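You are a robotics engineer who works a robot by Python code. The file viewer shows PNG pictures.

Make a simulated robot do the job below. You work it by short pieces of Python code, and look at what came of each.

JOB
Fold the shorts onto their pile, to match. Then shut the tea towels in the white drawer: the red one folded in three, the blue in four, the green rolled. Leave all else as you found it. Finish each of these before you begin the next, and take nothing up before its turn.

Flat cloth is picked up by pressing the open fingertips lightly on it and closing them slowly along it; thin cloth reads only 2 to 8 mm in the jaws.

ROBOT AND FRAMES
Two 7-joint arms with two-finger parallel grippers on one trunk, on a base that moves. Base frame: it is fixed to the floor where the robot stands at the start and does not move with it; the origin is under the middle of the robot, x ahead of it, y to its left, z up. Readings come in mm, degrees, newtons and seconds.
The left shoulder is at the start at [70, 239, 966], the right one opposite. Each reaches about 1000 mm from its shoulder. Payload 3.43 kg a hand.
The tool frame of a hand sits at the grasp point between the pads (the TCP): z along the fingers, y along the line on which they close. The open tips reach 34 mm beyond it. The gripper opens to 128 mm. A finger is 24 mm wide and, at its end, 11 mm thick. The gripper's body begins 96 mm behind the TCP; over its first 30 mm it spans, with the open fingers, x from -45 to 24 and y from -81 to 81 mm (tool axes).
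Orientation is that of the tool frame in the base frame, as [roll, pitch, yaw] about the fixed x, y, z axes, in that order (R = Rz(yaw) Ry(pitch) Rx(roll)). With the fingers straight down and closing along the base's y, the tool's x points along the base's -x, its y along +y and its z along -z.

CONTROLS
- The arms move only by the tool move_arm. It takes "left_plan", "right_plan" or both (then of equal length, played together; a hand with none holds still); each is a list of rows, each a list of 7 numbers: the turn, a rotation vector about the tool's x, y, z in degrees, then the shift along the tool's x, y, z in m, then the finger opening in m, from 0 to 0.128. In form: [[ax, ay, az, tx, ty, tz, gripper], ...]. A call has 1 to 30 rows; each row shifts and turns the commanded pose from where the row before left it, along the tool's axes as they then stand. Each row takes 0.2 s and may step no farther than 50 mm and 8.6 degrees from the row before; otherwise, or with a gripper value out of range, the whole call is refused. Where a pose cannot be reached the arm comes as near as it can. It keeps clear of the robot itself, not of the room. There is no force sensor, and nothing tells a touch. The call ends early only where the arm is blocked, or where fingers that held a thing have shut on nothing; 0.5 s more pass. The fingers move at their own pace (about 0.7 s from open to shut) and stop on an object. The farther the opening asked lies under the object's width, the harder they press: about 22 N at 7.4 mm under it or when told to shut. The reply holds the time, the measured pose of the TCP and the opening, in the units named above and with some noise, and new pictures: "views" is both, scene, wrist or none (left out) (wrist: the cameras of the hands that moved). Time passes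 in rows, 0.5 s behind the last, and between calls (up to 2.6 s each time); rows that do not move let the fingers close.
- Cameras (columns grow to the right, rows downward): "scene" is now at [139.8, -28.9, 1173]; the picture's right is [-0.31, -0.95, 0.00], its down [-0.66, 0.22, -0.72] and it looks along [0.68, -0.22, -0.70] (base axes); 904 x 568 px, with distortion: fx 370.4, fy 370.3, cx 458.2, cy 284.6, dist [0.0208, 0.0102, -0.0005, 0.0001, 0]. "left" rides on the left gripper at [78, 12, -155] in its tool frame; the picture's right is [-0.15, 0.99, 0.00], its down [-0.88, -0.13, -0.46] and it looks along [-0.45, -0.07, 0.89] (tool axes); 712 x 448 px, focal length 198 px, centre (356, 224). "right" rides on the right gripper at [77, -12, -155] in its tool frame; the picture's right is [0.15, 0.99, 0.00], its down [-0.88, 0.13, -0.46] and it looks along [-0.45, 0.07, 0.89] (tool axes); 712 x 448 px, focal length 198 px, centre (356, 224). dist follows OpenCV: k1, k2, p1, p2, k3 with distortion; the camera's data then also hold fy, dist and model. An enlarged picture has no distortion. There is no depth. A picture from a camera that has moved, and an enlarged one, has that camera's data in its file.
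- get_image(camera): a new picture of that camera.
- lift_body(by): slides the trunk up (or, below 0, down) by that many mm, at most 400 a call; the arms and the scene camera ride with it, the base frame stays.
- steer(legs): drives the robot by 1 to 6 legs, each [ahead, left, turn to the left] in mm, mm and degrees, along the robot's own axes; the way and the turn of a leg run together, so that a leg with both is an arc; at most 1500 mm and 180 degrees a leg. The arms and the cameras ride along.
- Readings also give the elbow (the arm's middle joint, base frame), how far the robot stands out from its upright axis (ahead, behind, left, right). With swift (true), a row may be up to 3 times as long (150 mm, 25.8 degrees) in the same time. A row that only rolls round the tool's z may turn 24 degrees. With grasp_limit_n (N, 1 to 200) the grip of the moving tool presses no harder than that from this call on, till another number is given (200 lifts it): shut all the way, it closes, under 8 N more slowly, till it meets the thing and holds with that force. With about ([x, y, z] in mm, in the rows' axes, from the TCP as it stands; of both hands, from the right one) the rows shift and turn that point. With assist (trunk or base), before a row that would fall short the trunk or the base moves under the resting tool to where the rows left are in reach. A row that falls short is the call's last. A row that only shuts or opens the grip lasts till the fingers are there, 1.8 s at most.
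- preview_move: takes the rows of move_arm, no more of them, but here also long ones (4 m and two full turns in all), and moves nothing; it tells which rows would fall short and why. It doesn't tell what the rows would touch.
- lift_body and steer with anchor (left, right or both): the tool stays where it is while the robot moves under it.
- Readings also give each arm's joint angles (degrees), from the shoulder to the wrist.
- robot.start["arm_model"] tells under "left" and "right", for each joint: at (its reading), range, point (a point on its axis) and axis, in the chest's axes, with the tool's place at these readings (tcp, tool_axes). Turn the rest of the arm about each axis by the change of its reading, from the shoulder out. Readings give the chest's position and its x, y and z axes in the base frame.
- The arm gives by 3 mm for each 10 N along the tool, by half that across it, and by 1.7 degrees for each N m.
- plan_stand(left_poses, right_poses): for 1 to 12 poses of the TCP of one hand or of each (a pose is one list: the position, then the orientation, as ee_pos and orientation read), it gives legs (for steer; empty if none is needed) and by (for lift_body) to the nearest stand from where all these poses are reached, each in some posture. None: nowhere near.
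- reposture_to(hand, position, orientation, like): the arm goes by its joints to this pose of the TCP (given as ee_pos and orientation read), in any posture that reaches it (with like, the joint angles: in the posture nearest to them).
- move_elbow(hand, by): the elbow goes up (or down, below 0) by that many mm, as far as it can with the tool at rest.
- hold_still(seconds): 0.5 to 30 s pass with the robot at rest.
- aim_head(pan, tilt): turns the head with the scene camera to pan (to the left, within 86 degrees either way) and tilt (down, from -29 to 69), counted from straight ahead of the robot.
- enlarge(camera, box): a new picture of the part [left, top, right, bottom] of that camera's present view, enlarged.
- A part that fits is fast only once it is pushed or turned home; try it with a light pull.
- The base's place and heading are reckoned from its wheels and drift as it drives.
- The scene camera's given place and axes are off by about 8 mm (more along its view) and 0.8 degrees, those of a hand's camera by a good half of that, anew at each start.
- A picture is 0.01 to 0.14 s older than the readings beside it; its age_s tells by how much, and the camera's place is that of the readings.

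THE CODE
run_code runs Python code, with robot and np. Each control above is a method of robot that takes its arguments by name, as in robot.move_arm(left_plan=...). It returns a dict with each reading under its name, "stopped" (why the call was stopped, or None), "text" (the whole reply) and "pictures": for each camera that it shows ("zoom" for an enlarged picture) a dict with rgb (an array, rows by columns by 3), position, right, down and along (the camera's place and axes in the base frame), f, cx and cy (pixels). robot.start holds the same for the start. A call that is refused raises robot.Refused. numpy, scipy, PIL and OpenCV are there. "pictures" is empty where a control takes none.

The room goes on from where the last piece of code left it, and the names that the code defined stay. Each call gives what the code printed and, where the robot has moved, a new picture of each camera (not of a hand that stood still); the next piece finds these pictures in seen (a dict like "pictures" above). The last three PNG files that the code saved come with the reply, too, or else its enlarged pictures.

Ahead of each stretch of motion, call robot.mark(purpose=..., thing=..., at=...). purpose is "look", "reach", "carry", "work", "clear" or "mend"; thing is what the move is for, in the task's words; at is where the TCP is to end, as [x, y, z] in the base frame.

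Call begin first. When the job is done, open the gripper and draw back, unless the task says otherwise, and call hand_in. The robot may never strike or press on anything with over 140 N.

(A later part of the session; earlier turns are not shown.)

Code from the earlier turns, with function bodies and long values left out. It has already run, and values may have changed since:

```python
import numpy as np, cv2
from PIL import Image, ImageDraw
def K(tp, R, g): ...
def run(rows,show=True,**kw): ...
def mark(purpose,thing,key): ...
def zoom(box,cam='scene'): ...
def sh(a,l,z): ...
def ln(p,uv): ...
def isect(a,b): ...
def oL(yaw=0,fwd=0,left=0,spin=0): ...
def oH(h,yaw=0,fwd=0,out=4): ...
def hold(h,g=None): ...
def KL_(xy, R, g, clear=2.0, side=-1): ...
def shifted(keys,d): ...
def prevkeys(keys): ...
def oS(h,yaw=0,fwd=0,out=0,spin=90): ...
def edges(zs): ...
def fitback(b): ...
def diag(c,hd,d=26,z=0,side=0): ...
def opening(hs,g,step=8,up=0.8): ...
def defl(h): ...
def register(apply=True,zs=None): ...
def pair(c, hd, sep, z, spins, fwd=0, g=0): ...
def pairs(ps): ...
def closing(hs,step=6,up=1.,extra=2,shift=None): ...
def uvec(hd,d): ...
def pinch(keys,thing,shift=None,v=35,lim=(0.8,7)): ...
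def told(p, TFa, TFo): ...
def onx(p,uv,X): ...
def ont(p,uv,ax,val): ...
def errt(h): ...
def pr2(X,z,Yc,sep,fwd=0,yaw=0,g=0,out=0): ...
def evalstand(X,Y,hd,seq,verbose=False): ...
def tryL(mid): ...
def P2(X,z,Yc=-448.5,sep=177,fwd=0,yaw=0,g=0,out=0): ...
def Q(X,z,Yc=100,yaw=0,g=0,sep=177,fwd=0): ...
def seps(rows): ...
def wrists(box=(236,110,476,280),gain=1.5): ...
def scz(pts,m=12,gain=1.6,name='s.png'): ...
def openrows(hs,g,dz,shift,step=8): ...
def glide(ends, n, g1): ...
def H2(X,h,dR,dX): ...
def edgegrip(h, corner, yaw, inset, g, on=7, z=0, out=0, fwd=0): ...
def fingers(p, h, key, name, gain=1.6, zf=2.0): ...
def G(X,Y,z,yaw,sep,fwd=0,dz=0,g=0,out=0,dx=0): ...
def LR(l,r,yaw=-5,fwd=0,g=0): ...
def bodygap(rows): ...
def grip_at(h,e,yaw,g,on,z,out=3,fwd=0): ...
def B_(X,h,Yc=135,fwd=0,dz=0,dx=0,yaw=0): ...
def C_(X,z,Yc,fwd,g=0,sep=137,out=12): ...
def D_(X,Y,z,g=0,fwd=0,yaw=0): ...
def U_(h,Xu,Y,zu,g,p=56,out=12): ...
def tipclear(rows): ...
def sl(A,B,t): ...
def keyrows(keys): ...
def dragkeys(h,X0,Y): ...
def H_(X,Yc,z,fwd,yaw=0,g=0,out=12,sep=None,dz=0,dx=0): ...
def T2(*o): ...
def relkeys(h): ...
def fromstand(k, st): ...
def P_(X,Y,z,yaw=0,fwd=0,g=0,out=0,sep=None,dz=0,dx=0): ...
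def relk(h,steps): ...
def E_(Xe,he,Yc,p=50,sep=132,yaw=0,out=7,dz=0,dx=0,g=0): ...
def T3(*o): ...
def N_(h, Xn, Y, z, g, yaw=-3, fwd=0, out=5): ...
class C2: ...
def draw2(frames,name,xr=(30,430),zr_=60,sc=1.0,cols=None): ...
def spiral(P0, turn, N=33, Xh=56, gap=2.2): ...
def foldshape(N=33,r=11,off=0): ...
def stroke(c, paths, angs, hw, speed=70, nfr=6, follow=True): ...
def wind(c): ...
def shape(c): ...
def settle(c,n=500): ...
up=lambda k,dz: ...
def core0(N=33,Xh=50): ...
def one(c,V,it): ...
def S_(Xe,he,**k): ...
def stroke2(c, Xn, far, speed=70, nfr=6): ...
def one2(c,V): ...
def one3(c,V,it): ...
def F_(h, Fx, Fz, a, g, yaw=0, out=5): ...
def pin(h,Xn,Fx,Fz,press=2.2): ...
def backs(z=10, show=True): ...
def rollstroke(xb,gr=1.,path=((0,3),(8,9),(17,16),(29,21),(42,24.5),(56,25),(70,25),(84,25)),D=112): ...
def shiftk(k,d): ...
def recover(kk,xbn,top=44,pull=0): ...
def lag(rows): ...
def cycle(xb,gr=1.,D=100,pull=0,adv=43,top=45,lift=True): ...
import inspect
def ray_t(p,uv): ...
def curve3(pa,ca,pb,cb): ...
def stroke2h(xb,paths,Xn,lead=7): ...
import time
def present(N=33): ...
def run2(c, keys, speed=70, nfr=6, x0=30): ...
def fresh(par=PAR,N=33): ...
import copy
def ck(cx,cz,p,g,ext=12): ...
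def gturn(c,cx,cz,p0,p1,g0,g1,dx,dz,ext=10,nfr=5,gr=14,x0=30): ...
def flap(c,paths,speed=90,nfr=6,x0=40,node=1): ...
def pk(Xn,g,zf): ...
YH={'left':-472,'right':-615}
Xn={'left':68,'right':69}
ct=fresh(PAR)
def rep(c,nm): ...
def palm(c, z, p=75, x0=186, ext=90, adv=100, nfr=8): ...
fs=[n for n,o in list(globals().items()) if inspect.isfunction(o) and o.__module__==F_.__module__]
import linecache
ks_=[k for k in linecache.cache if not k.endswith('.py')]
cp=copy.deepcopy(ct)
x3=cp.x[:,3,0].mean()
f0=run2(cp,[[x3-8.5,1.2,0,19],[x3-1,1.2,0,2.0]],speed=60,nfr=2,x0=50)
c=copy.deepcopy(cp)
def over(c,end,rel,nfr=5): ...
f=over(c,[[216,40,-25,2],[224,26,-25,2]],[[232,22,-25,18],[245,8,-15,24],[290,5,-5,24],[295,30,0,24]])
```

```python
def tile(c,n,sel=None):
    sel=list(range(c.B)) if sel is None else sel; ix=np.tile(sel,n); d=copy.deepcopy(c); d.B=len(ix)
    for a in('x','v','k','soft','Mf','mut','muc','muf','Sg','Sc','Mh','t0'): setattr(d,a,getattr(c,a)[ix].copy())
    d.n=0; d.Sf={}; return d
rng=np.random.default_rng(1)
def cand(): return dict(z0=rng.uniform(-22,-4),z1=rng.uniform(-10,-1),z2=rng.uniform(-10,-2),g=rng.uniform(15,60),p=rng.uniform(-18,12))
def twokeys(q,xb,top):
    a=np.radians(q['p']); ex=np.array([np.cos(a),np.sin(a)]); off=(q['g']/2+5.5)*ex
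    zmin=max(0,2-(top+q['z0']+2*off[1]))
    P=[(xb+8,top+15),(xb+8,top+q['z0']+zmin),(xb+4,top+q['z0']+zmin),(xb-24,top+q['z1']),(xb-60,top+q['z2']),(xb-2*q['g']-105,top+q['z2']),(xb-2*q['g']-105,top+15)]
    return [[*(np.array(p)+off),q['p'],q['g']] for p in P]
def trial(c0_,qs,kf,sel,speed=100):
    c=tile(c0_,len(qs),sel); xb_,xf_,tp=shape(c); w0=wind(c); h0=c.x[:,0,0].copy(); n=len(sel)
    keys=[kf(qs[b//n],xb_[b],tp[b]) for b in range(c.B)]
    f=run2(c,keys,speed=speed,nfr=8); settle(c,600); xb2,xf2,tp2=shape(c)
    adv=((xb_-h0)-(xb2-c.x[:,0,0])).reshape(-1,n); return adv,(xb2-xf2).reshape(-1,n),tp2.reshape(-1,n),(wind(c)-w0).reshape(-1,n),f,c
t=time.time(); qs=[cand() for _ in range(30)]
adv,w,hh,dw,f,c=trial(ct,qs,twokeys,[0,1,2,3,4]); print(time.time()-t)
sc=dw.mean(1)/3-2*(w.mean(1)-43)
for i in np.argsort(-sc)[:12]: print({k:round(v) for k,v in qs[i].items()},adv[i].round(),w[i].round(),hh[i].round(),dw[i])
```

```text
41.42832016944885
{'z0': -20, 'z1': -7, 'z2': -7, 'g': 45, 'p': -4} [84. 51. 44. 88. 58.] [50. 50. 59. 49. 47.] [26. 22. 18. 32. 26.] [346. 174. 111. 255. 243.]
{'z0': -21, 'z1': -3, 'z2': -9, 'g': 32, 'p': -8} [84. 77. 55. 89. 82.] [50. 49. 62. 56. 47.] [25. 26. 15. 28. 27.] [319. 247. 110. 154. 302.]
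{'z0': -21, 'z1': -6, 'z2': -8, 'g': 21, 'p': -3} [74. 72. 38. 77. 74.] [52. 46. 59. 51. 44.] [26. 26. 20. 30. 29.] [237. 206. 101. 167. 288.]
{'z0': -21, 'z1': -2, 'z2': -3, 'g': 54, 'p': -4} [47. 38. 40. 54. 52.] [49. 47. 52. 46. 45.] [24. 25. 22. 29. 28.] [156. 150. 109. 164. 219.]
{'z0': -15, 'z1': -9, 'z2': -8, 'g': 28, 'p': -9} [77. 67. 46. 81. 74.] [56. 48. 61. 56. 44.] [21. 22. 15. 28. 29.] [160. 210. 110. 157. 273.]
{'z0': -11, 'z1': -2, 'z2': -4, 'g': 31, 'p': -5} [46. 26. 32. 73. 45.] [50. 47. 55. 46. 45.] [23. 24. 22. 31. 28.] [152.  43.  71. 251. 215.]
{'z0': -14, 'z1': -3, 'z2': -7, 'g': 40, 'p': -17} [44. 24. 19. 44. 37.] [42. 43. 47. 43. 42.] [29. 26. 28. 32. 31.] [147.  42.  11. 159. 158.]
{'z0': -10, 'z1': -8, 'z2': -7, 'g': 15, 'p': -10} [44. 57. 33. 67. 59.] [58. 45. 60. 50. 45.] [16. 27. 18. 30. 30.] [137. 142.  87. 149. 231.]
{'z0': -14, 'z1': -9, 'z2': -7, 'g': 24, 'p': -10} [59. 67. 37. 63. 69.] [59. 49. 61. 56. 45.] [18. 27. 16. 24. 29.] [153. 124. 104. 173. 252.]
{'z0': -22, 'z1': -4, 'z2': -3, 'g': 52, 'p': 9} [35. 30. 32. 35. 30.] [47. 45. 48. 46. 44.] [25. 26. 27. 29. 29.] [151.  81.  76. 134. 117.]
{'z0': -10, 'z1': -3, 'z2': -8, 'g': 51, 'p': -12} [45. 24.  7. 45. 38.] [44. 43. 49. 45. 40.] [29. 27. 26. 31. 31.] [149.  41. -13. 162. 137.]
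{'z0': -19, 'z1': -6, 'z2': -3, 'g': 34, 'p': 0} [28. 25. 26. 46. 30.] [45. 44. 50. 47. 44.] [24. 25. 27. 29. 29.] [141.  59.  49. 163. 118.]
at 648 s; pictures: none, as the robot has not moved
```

```python
def cand2(): return dict(z0=rng.uniform(-25,-19),xm=rng.uniform(6,14),zm=rng.uniform(-16,-7),z1=rng.uniform(-7,0),z2=rng.uniform(-10,-4),z3=rng.uniform(-10,-3),g=rng.uniform(18,38),p=rng.uniform(-9,0))
def twokeys2(q,xb,top):
    a=np.radians(q['p']); ex=np.array([np.cos(a),np.sin(a)]); off=(q['g']/2+5.5)*ex
    z0=max(top+q['z0'],2-2*off[1])
    P=[(xb+8,top+15),(xb+8,z0),(xb+4,z0),(xb+4-q['xm'],top+q['zm']),(xb-24,top+q['z1']),(xb-60,top+q['z2']),(xb-100,top+q['z3']),(xb-2*q['g']-105,top+q['z3']),(xb-2*q['g']-105,top+15)]
    return [[*(np.array(p)+off),q['p'],q['g']] for p in P]
t=time.time(); qs2=[cand2() for _ in range(36)]
adv,w,hh,dw,f,c=trial(ct,qs2,twokeys2,[0,1,2,3,4]); print(time.time()-t)
sc=dw.mean(1)/3-2*(w.mean(1)-43)
for i in np.argsort(-sc)[:12]: print({k:round(v) for k,v in qs2[i].items()},adv[i].round(),w[i].round(),hh[i].round(),dw[i])
A=np.array([[1]+[v for v in q.values()] for q in qs2]); Az=np.c_[A[:,0],(A[:,1:]-A[:,1:].mean(0))/A[:,1:].std(0)]
print(list(qs2[0]),np.linalg.lstsq(Az,sc,rcond=None)[0].round(1))
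```

```text
47.58945608139038
{'z0': -23, 'xm': 9, 'zm': -12, 'z1': -1, 'z2': -6, 'z3': -6, 'g': 35, 'p': -7} [85. 52. 49. 90. 81.] [51. 50. 60. 47. 46.] [26. 22. 17. 32. 29.] [346. 182. 112. 295. 290.]
{'z0': -24, 'xm': 7, 'zm': -12, 'z1': -6, 'z2': -6, 'z3': -6, 'g': 19, 'p': -2} [74. 50. 43. 66. 66.] [46. 46. 50. 45. 43.] [28. 24. 23. 32. 31.] [294. 162. 109. 212. 272.]
{'z0': -24, 'xm': 8, 'zm': -12, 'z1': -3, 'z2': -7, 'z3': -6, 'g': 22, 'p': -2} [76. 51. 39. 73. 56.] [46. 47. 52. 46. 46.] [27. 24. 22. 32. 27.] [308. 170. 110. 250. 241.]
{'z0': -24, 'xm': 9, 'zm': -13, 'z1': -1, 'z2': -7, 'z3': -9, 'g': 37, 'p': -3} [87. 68. 48. 85. 81.] [52. 49. 60. 50. 46.] [26. 21. 17. 30. 29.] [346. 210. 112. 232. 274.]
{'z0': -24, 'xm': 13, 'zm': -12, 'z1': 0, 'z2': -6, 'z3': -5, 'g': 28, 'p': -6} [81. 42. 44. 79. 72.] [45. 47. 55. 47. 45.] [29. 26. 20. 32. 29.] [298. 108. 111. 255. 279.]
{'z0': -23, 'xm': 13, 'zm': -11, 'z1': -5, 'z2': -9, 'z3': -7, 'g': 26, 'p': -3} [83. 69. 36. 74. 71.] [45. 46. 57. 49. 46.] [29. 27. 21. 30. 30.] [300. 198. 101. 181. 278.]
{'z0': -24, 'xm': 8, 'zm': -11, 'z1': -4, 'z2': -5, 'z3': -6, 'g': 35, 'p': -2} [63. 51. 44. 70. 55.] [47. 48. 53. 44. 46.] [25. 24. 22. 32. 27.] [295. 169. 110. 223. 239.]
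{'z0': -23, 'xm': 13, 'zm': -9, 'z1': -6, 'z2': -5, 'z3': -4, 'g': 22, 'p': -3} [69. 51. 34. 69. 53.] [45. 47. 53. 43. 44.] [27. 25. 24. 32. 30.] [293. 161.  90. 222. 224.]
{'z0': -22, 'xm': 11, 'zm': -13, 'z1': 0, 'z2': -8, 'z3': -8, 'g': 34, 'p': -5} [87. 44. 49. 82. 81.] [53. 46. 60. 47. 46.] [25. 25. 17. 32. 29.] [337. 112. 111. 247. 289.]
{'z0': -21, 'xm': 6, 'zm': -15, 'z1': -6, 'z2': -8, 'z3': -6, 'g': 34, 'p': -7} [87. 79. 38. 83. 81.] [53. 49. 60. 50. 46.] [25. 25. 18. 30. 29.] [334. 225. 104. 159. 286.]
{'z0': -24, 'xm': 10, 'zm': -12, 'z1': -3, 'z2': -8, 'z3': -5, 'g': 22, 'p': -6} [48. 75. 42. 72. 70.] [49. 45. 50. 47. 46.] [23. 27. 21. 31. 29.] [158. 215. 110. 222. 281.]
{'z0': -20, 'xm': 11, 'zm': -13, 'z1': -2, 'z2': -10, 'z3': -7, 'g': 25, 'p': -5} [56. 78. 58. 75. 74.] [50. 46. 55. 50. 44.] [21. 27. 21. 30. 29.] [165. 230. 111. 179. 292.]
['z0', 'xm', 'zm', 'z1', 'z2', 'z3', 'g', 'p'] [48.7 -3.7  2.3 -1.4  0.1 -3.1  2.5  0.6 -1.4]
at 648 s; pictures: none, as the robot has not moved
```

```python
def W_(h,x,z,p=-4,g=25,out=5):
    # x,z: the middle of the near finger's tip
    a=np.radians(p); return K([x+(g/2+5.5)*np.cos(a),YH[h],z+(g/2+5.5)*np.sin(a)],oS(h,0,p,out),g)
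kp={h:[pin(h,Xn[h],152,7),F_(h,146,20,2,76),F_(h,146,46,1,56),W_(h,135,54,-1,30),W_(h,180,54,-3),W_(h,222,50)] for h in YH}
rows=lag(keyrows(kp)); print(np.round(rows['left'],3)); print(bodygap(rows))
mark('reach','green tea towel',kp['left'][-1])
r=run(rows)
c=scz([[20,-390,0],[20,-700,0],[260,-390,0],[260,-700,0]])
L_=zoom((240,110,400,290),'left'); R_=zoom((310,110,470,290),'right')
Image.fromarray(np.clip(L_['rgb']*1.2,0,255).astype(np.uint8)).save('w.png'); Image.fromarray(np.clip(R_['rgb']*2.0,0,255).astype(np.uint8)).save('z.png')
```

```text
[[-0.44  0.    0.04 -0.   -0.01 -0.    0.09]
 [-0.19  0.    0.02 -0.   -0.   -0.01  0.08]
 [ 1.    0.   -0.09 -0.    0.01 -0.03  0.08]
 [ 1.99  0.   -0.17 -0.    0.04 -0.01  0.06]
 [ 1.99  0.   -0.17 -0.    0.04 -0.    0.03]
 [ 1.   -0.   -0.09  0.    0.04  0.    0.03]
 [ 0.    0.    0.    0.    0.    0.    0.03]]
42.0
t 649.7 stopped None base [114.7, -616.4, -18.6] chest z 1247.2
left tip [ 239.18 -472.25   48.79] dir [-0.07, -0.08, -0.99] g 24.5 err [-0.99 -0.12  0.07] elb [  89.84 -199.79  480.  ] q [  90.9   18.9 -119.3   83.4  100.8  -58.8  -29.7]
right tip [ 239.43 -615.9    49.52] dir [-0.07, 0.09, -0.99] g 25.2 err [-0.87 -0.78  0.77] elb [  77.25 -914.13  416.  ] q [  80.6   20.9 -101.4   82.3   88.9  -71.3  -28.7]
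at 650 s; pictures: scene, right, left, s.png, w.png, z.png
```

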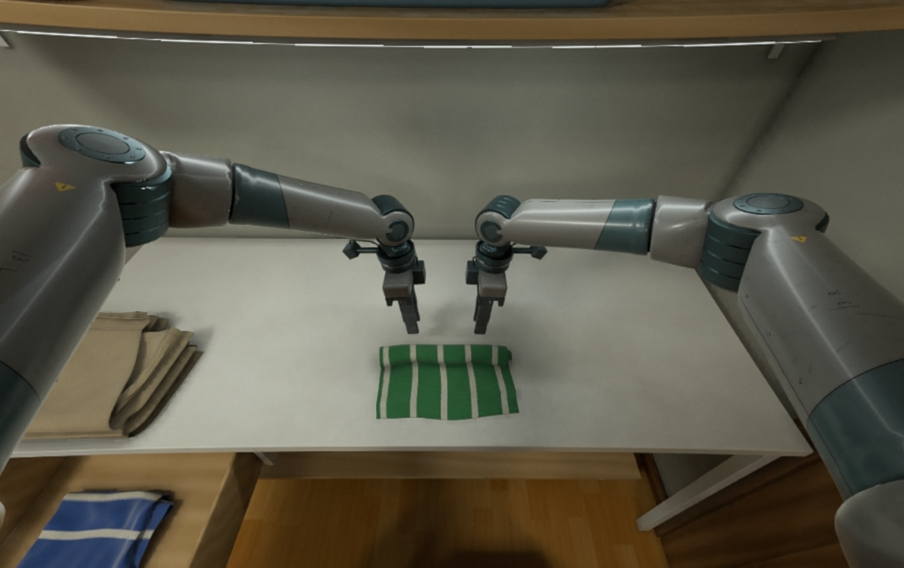

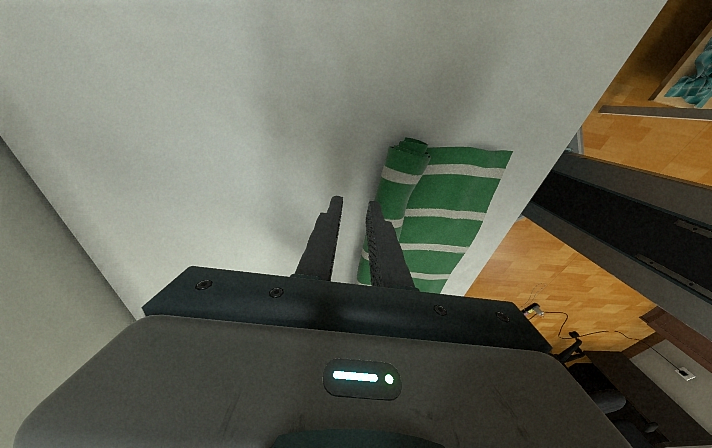

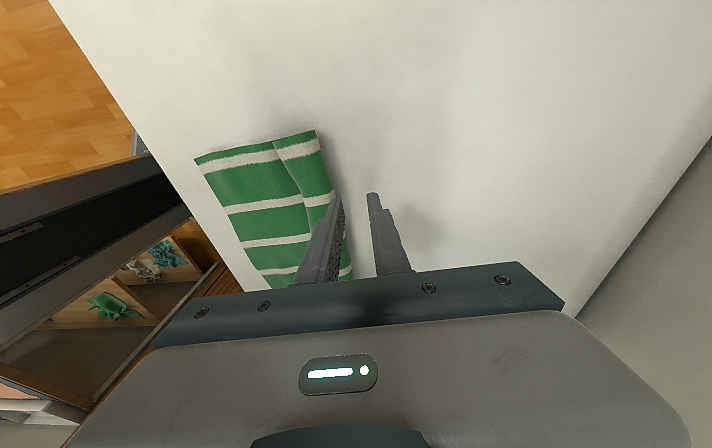

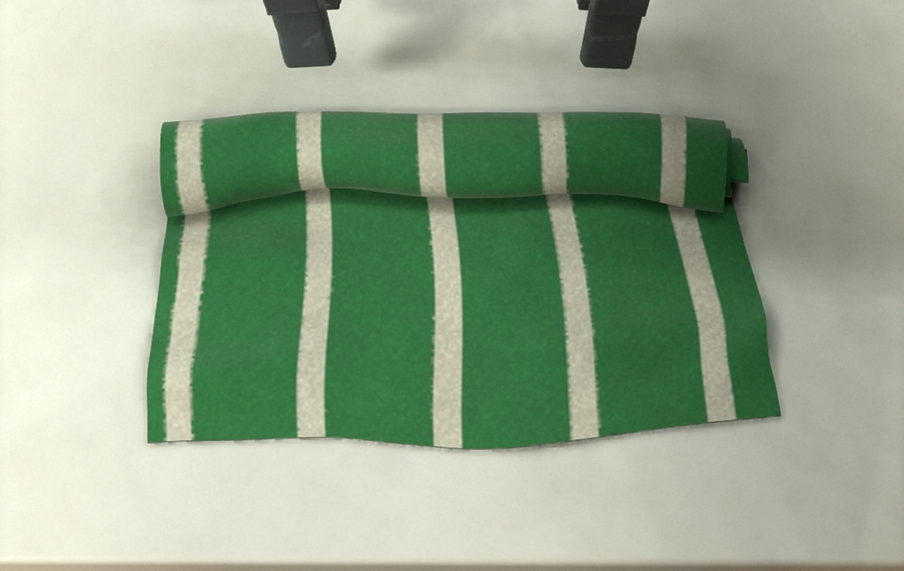

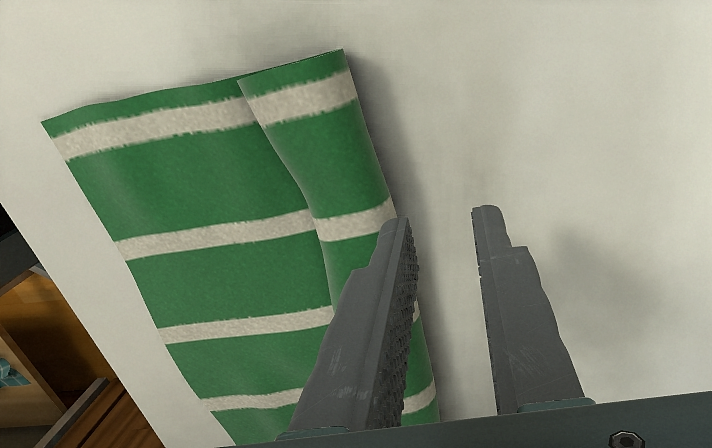

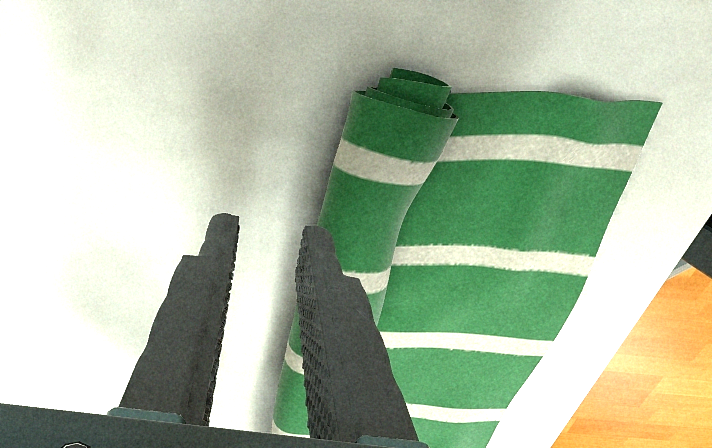

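```python
from scipy.optimize import least_squares
def fitell(tg):
    Ls=[]
    for p,uv in tg:
        o,d=ray_t(p,uv); d2=d[[0,2]]/np.linalg.norm(d[[0,2]]); Ls.append((o[[0,2]],np.array([-d2[1],d2[0]])))
    def res(q):
        cx,a,b=q; return [abs(n@(np.array([cx,b+.5])-o))-np.hypot(a*n[0],b*n[1]) for o,n in Ls]
    x0=np.mean([ont(p,uv,2,15)[0] for p,uv in tg]); s=least_squares(res,[x0,20,15]); cx,a,b=s.x
    return dict(front=round(cx-a),back=round(cx+a),top=round(2*b+.5),res=np.round(s.fun,1))
print('stripe2',fitell([(c,(308,112)),(c,(315,189)),(L_,(316,225)),(L_,(394,205))]))
print('stripe1',fitell([(c,(190,120)),(c,(195,213)),(L_,(255,110)),(L_,(353,83))]))
print('Y-615',fitell([(c,(600,115)),(c,(605,194)),(R_,(398,235)),(R_,(320,215))]))
print('stripe5',fitell([(c,(673,115)),(c,(673,205)),(R_,(430,173)),(R_,(337,153))]))
print('stripe3',fitell([(c,(430,114)),(c,(433,197)),(L_,(333,312)),(R_,(288,352))]))
print(ont(R_,(320,215),2,18),ont(c,(600,115),2,28))
```

```text
stripe2 {'front': 173, 'back': 213, 'top': 27, 'res': array([ 0.2,  0.2, -0.2, -0.1])}
stripe1 {'front': 162, 'back': 208, 'top': 26, 'res': array([ 1.1,  1.3, -1.2, -0.9])}
Y-615 {'front': 171, 'back': 211, 'top': 28, 'res': array([ 0.3,  0.4, -0.4, -0.3])}
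stripe5 {'front': 165, 'back': 210, 'top': 29, 'res': array([ 0.8,  1. , -0.9, -0.7])}
stripe3 {'front': 168, 'back': 212, 'top': 29, 'res': array([-0.1, -0.1,  0.1,  0. ])}
[ 211.8  -618.44   18.  ] [ 204.05 -612.99   28.  ]
at 650 s; pictures: none, as the robot has not moved
```

```python
YH={'left':-472,'right':-615}
def passkeys(xb,top,P,**k): return {h:[W_(h,xb[h]+dx,z if z>0 else top+z,**k) for dx,z in P] for h in YH}
P1=[(10,28),(10,12),(9,6),(4,6),(-2,10.5),(-8,15.5),(-16,-7.5),(-25,-3.5),(-37,-4.5),(-49,-6),(-61,-7.5)]
kq=passkeys({'left':213,'right':211},28,P1)
rows=keyrows(kq); print(np.round(np.array(rows['left'])[:,3:6]*1000,1).tolist())
mark('work','green tea towel',kq['left'][-1])
r=run(rows)
c=scz([[20,-390,0],[20,-700,0],[260,-390,0],[260,-700,0]])
zl,zr=wrists((276,100,456,240),gain=1.6)
```

```text
[[1.9, 2.5, 21.8], [1.4, 1.1, 15.9], [0.5, -0.6, 6.0], [0.0, -5.0, 0.3], [-0.4, -6.3, -4.1], [-0.4, -6.3, -4.6], [-0.4, -8.3, -4.4], [-0.3, -9.3, -3.3], [0.2, -11.9, 1.8], [0.2, -11.9, 2.3], [0.2, -11.9, 2.3]]
t 652.3 stopped None base [114.7, -616.4, -18.6] chest z 1247.6
left tip [ 169.86 -471.79   19.38] dir [-0.06, -0.08, -0.99] g 24.5 err [-0.26  0.13  0.17] elb [  84.48 -183.65  476.  ] q [  90.6   20.9 -123.4   96.3   92.1  -53.3  -16.6]
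right tip [ 167.96 -616.06   20.01] dir [-0.06, 0.09, -0.99] g 25.2 err [-0.54 -1.06  0.77] elb [  65.51 -939.1   400.  ] q [  78.3   24.5 -104.2   95.8   81.9  -68.4  -17.2]
at 652 s; pictures: scene, right, left, s.png, w.png, z.png
```

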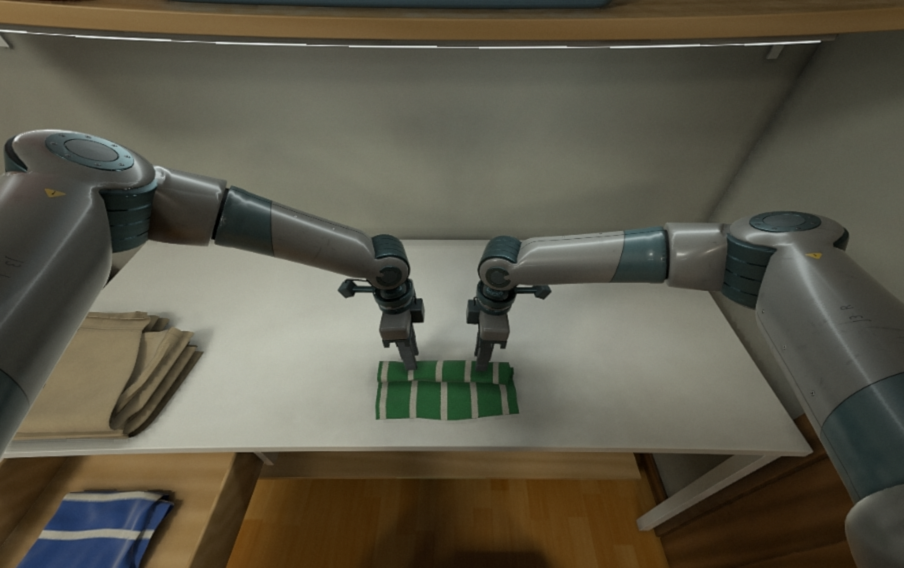

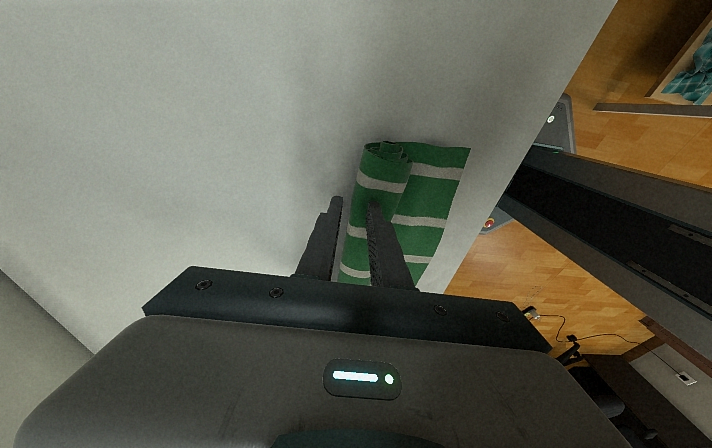

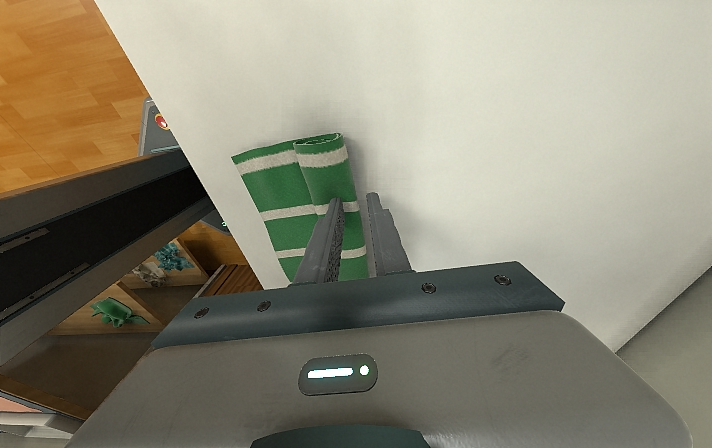

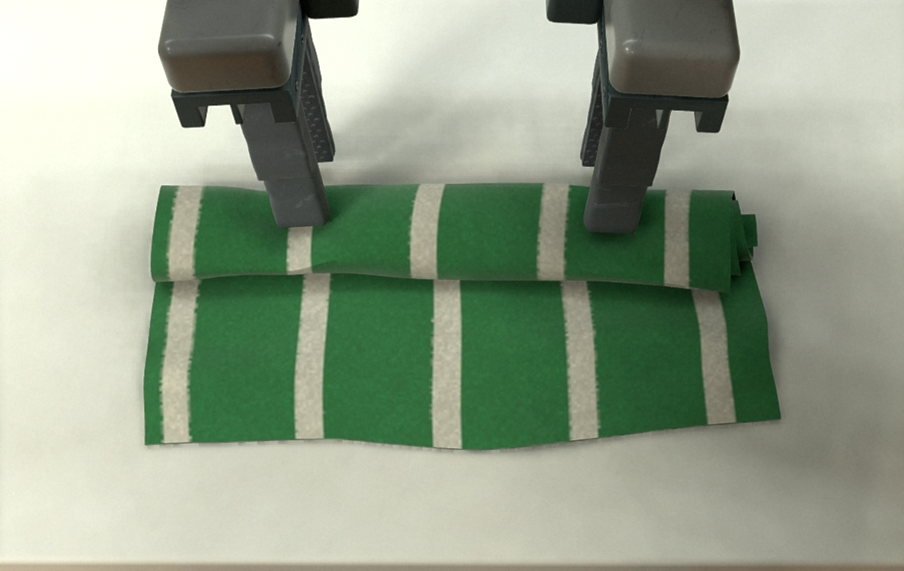

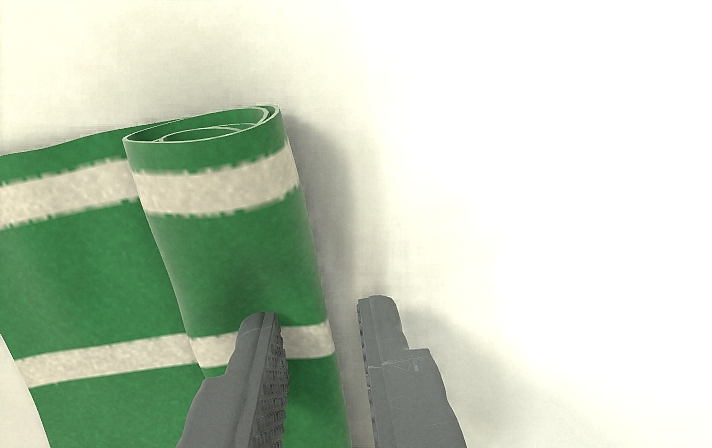

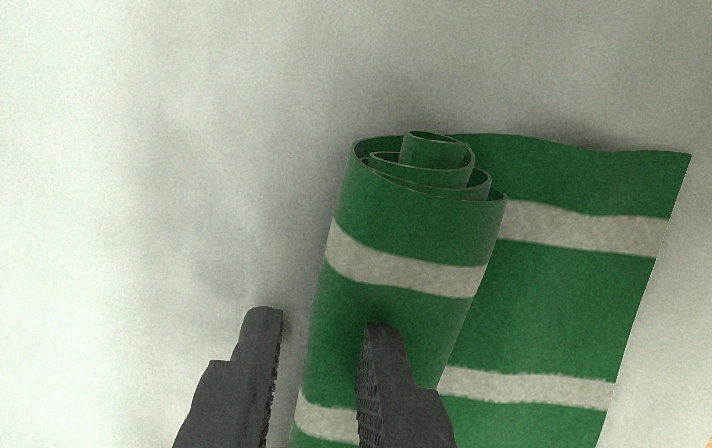

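```python
P2_=[(-73,21),(-85,22),(-97,23),(-109,24),(-121,24),(-133,24),(-145,24)]
kq=passkeys({'left':213,'right':212},28,P2_)
mark('work','green tea towel',kq['left'][-1])
r=run(keyrows(kq))
c=scz([[0,-390,0],[0,-700,0],[220,-390,0],[220,-700,0]])
zl,zr=wrists((276,100,456,240),gain=1.6)
```

```text
t 654.4 stopped None base [114.7, -616.4, -18.6] chest z 1245.1
left tip [  86.21 -471.84   22.98] dir [-0.06, -0.08, -0.99] g 24.5 err [ 0.07 -0.04  0.27] elb [  80.39 -171.31  485.  ] q [  92.4   22.7 -126.3  112.2   81.5  -51.8    0.5]
right tip [  85.27 -616.62   23.61] dir [-0.07, 0.09, -0.99] g 25.2 err [-0.37 -1.71  0.87] elb [  55.05 -961.54  395.  ] q [  77.8   27.6 -106.   111.5   75.3  -69.3   -3.3]
at 654 s; pictures: scene, right, left, s.png, w.png, z.png
```

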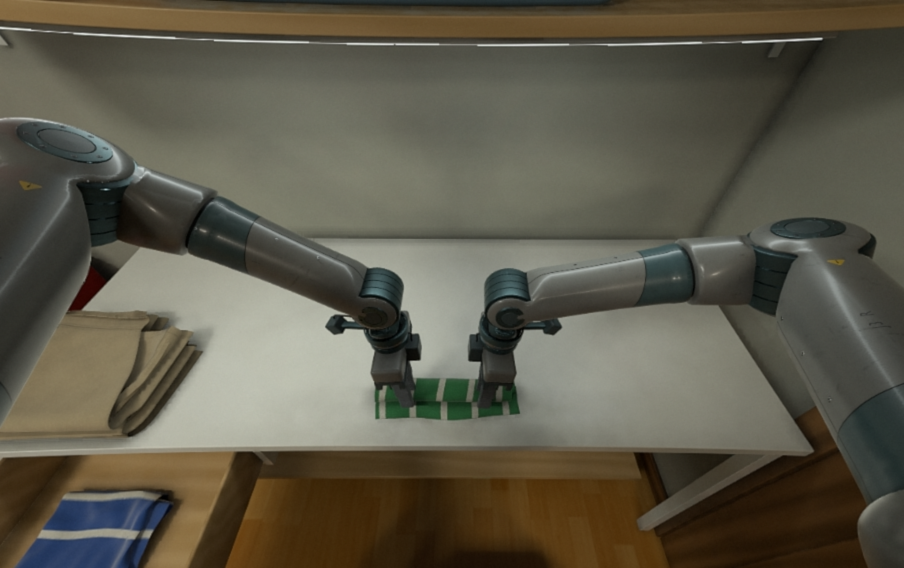

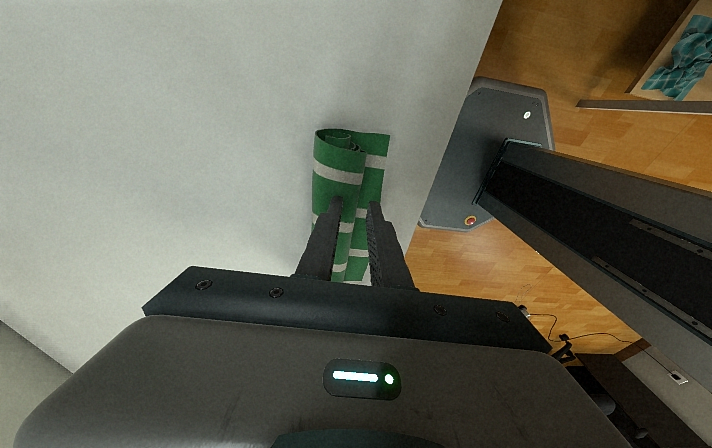

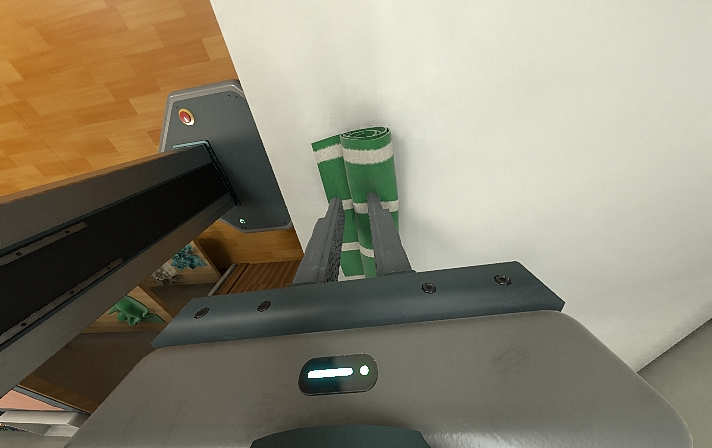

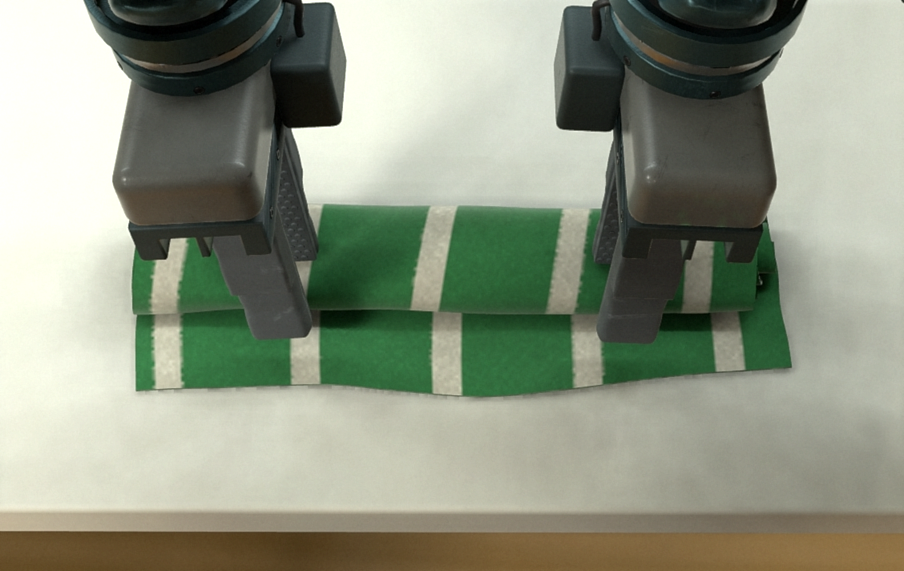

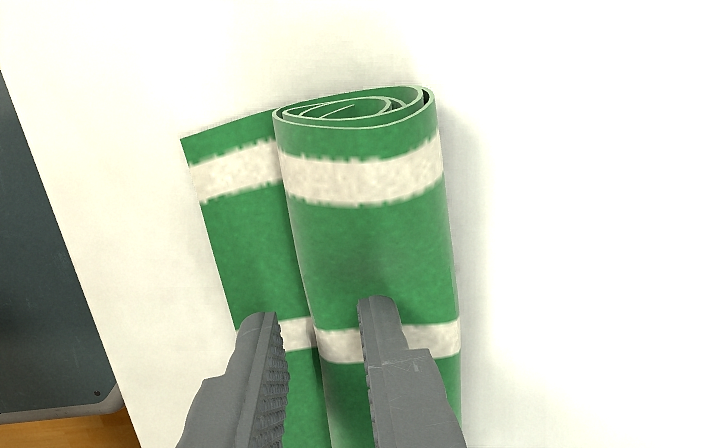

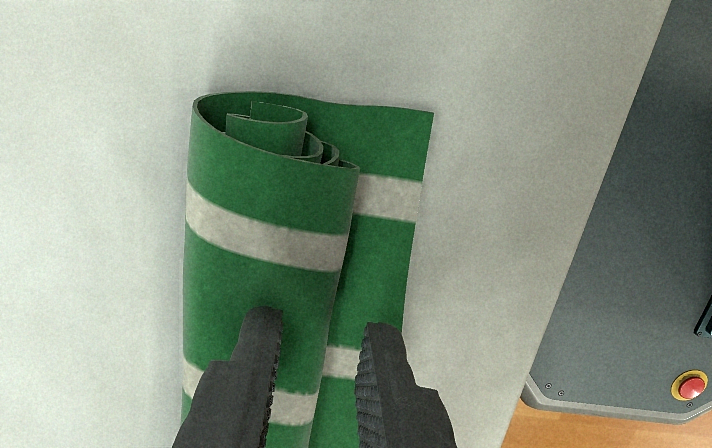

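```python
P3_=[(-156,24),(-166,24.5),(-173,29),(-172,46),(-145,52),(-112,50),(-86,46)]
kq=passkeys({'left':213,'right':213},28,P3_)
mark('work','green tea towel',kq['left'][-1])
r=run(keyrows(kq))
c=scz([[0,-390,0],[0,-700,0],[220,-390,0],[220,-700,0]])
L_=zoom((240,110,400,290),'left'); R_=zoom((310,110,470,290),'right')
Image.fromarray(np.clip(L_['rgb']*1.2,0,255).astype(np.uint8)).save('w.png'); Image.fromarray(np.clip(R_['rgb']*2.0,0,255).astype(np.uint8)).save('z.png')
```

```text
t 656.5 stopped None base [114.7, -616.4, -18.6] chest z 1247.5
left tip [ 144.69 -472.01   45.09] dir [-0.07, -0.08, -0.99] g 24.5 err [-0.43 -0.05  0.37] elb [  81.33 -174.16  497.  ] q [  93.5   22.4 -123.5  103.    90.9  -54.   -11.7]
right tip [ 144.53 -616.13   46.01] dir [-0.07, 0.09, -0.99] g 25.2 err [-0.91 -1.01  1.27] elb [  63.28 -951.43  411.  ] q [  79.7   26.2 -103.1  102.2   81.6  -70.7  -12.9]
at 656 s; pictures: scene, right, left, s.png, w.png, z.png
```

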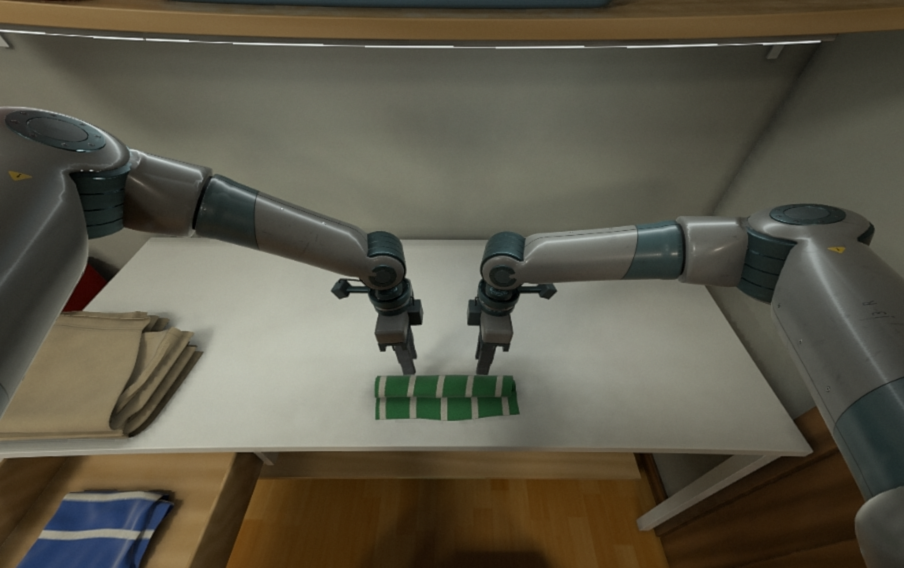

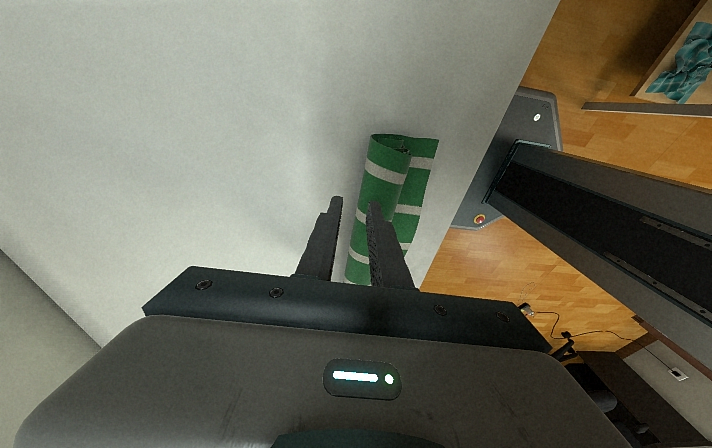

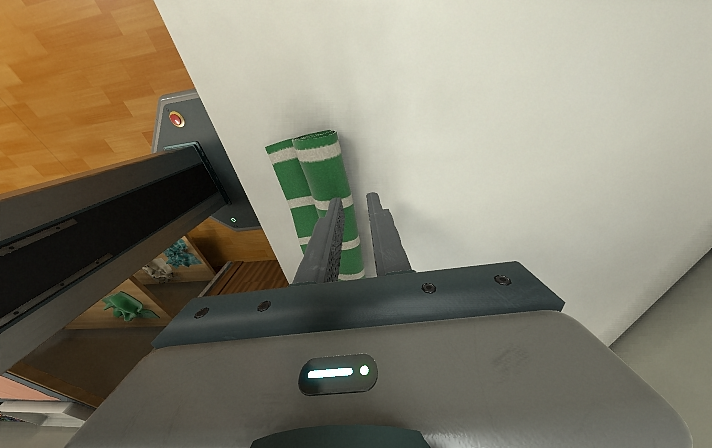

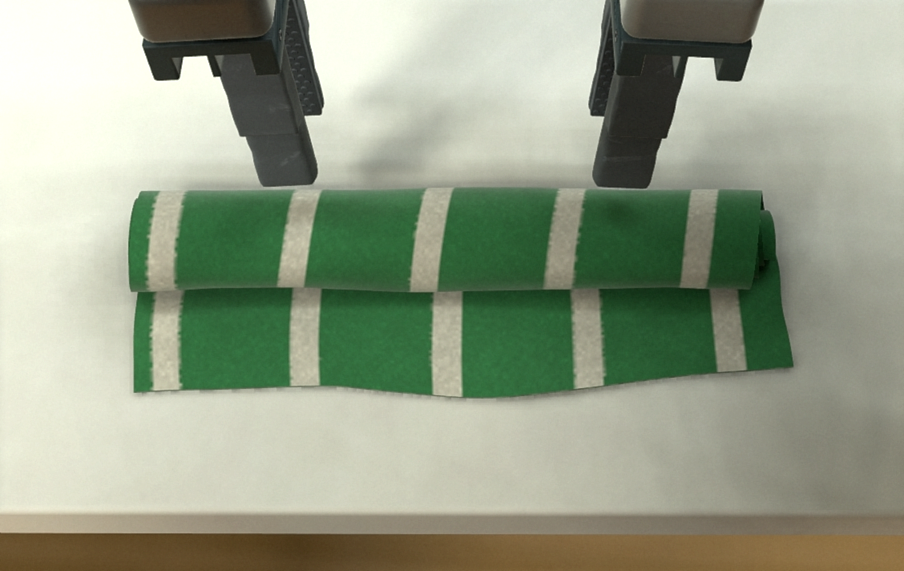

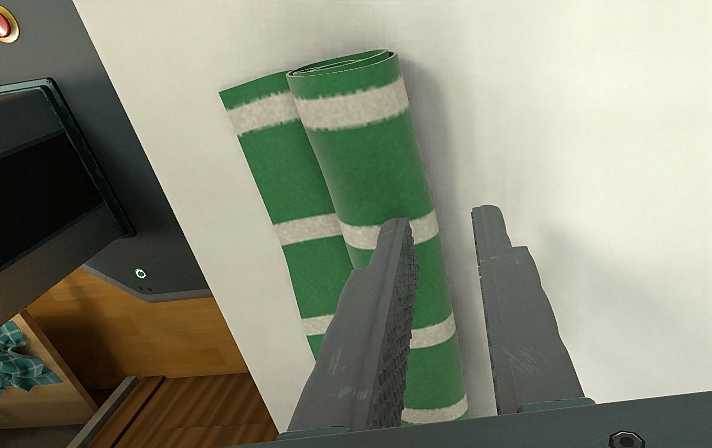

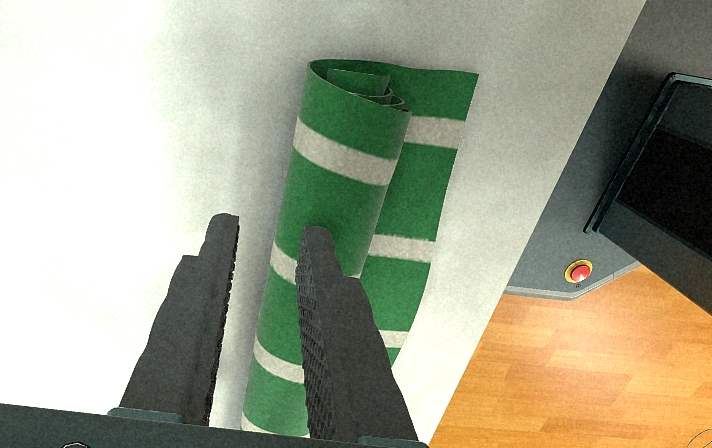

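```python
print('stripe2',fitell([(c,(305,190)),(c,(293,288)),(L_,(342,234)),(L_,(437,221))]))
print('stripe1',fitell([(c,(170,191)),(c,(162,291)),(L_,(299,113)),(L_,(406,93))]))
print('Y-615',fitell([(c,(620,190)),(c,(615,288)),(R_,(378,220)),(R_,(280,205))]))
print('stripe5',fitell([(c,(704,190)),(c,(695,287)),(R_,(393,172)),(R_,(296,132))]))
print([ont(c,uv,2,1.5).round() for uv in [(134,392),(300,386),(450,397),(615,383),(792,367)]])
print([ont(c,uv,2,20).round() for uv in [(129,240),(756,240),(775,240)]])
```

```text
stripe2 {'front': 92, 'back': 138, 'top': 27, 'res': array([-0.4, -0.4,  0.4,  0.3])}
stripe1 {'front': 90, 'back': 135, 'top': 32, 'res': array([-0.2, -0.2,  0.2,  0.1])}
Y-615 {'front': 91, 'back': 136, 'top': 32, 'res': array([-0.5, -0.6,  0.6,  0.5])}
stripe5 {'front': 91, 'back': 135, 'top': 34, 'res': array([-0.5, -0.6,  0.5,  0.4])}
[array([  51., -410.,    2.]), array([  53., -479.,    2.]), array([  49., -543.,    2.]), array([  54., -612.,    2.]), array([  61., -688.,    2.])]
[array([ 111., -402.,   20.]), array([ 110., -675.,   20.]), array([ 110., -684.,   20.])]
at 656 s; pictures: none, as the robot has not moved
```

```python
P4=[(12,40),(11,22),(9,6),(4,6),(-2,10.5),(-8,16),(-16,21.5),(-25,25.5),(-37,25),(-49,23.5),(-61,22),(-73,22),(-85,23),(-97,24),(-109,25),(-121,25)]
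kq=passkeys({'left':138,'right':137},30,P4)
mark('work','green tea towel',kq['left'][-1])
r=run(keyrows(kq))
c=scz([[0,-390,0],[0,-700,0],[160,-390,0],[160,-700,0]])
zl,zr=wrists((276,100,456,240),gain=1.6)
```

```text
t 660.2 stopped None base [114.7, -616.4, -18.6] chest z 1244.5
left tip [  35.3  -472.15   24.29] dir [-0.06, -0.08, -0.99] g 24.5 err [ 0.07 -0.3   0.57] elb [  76.6  -159.92  468.  ] q [  89.9   24.3 -124.3  120.6   73.6  -55.6   10.2]
right tip [  33.87 -616.53   24.71] dir [-0.06, 0.09, -0.99] g 25.2 err [-0.76 -1.48  0.97] elb [  50.3  -966.27  387.  ] q [  76.6   28.4 -107.   120.    70.5  -70.9    5.1]
at 660 s; pictures: scene, right, left, s.png, w.png, z.png
```

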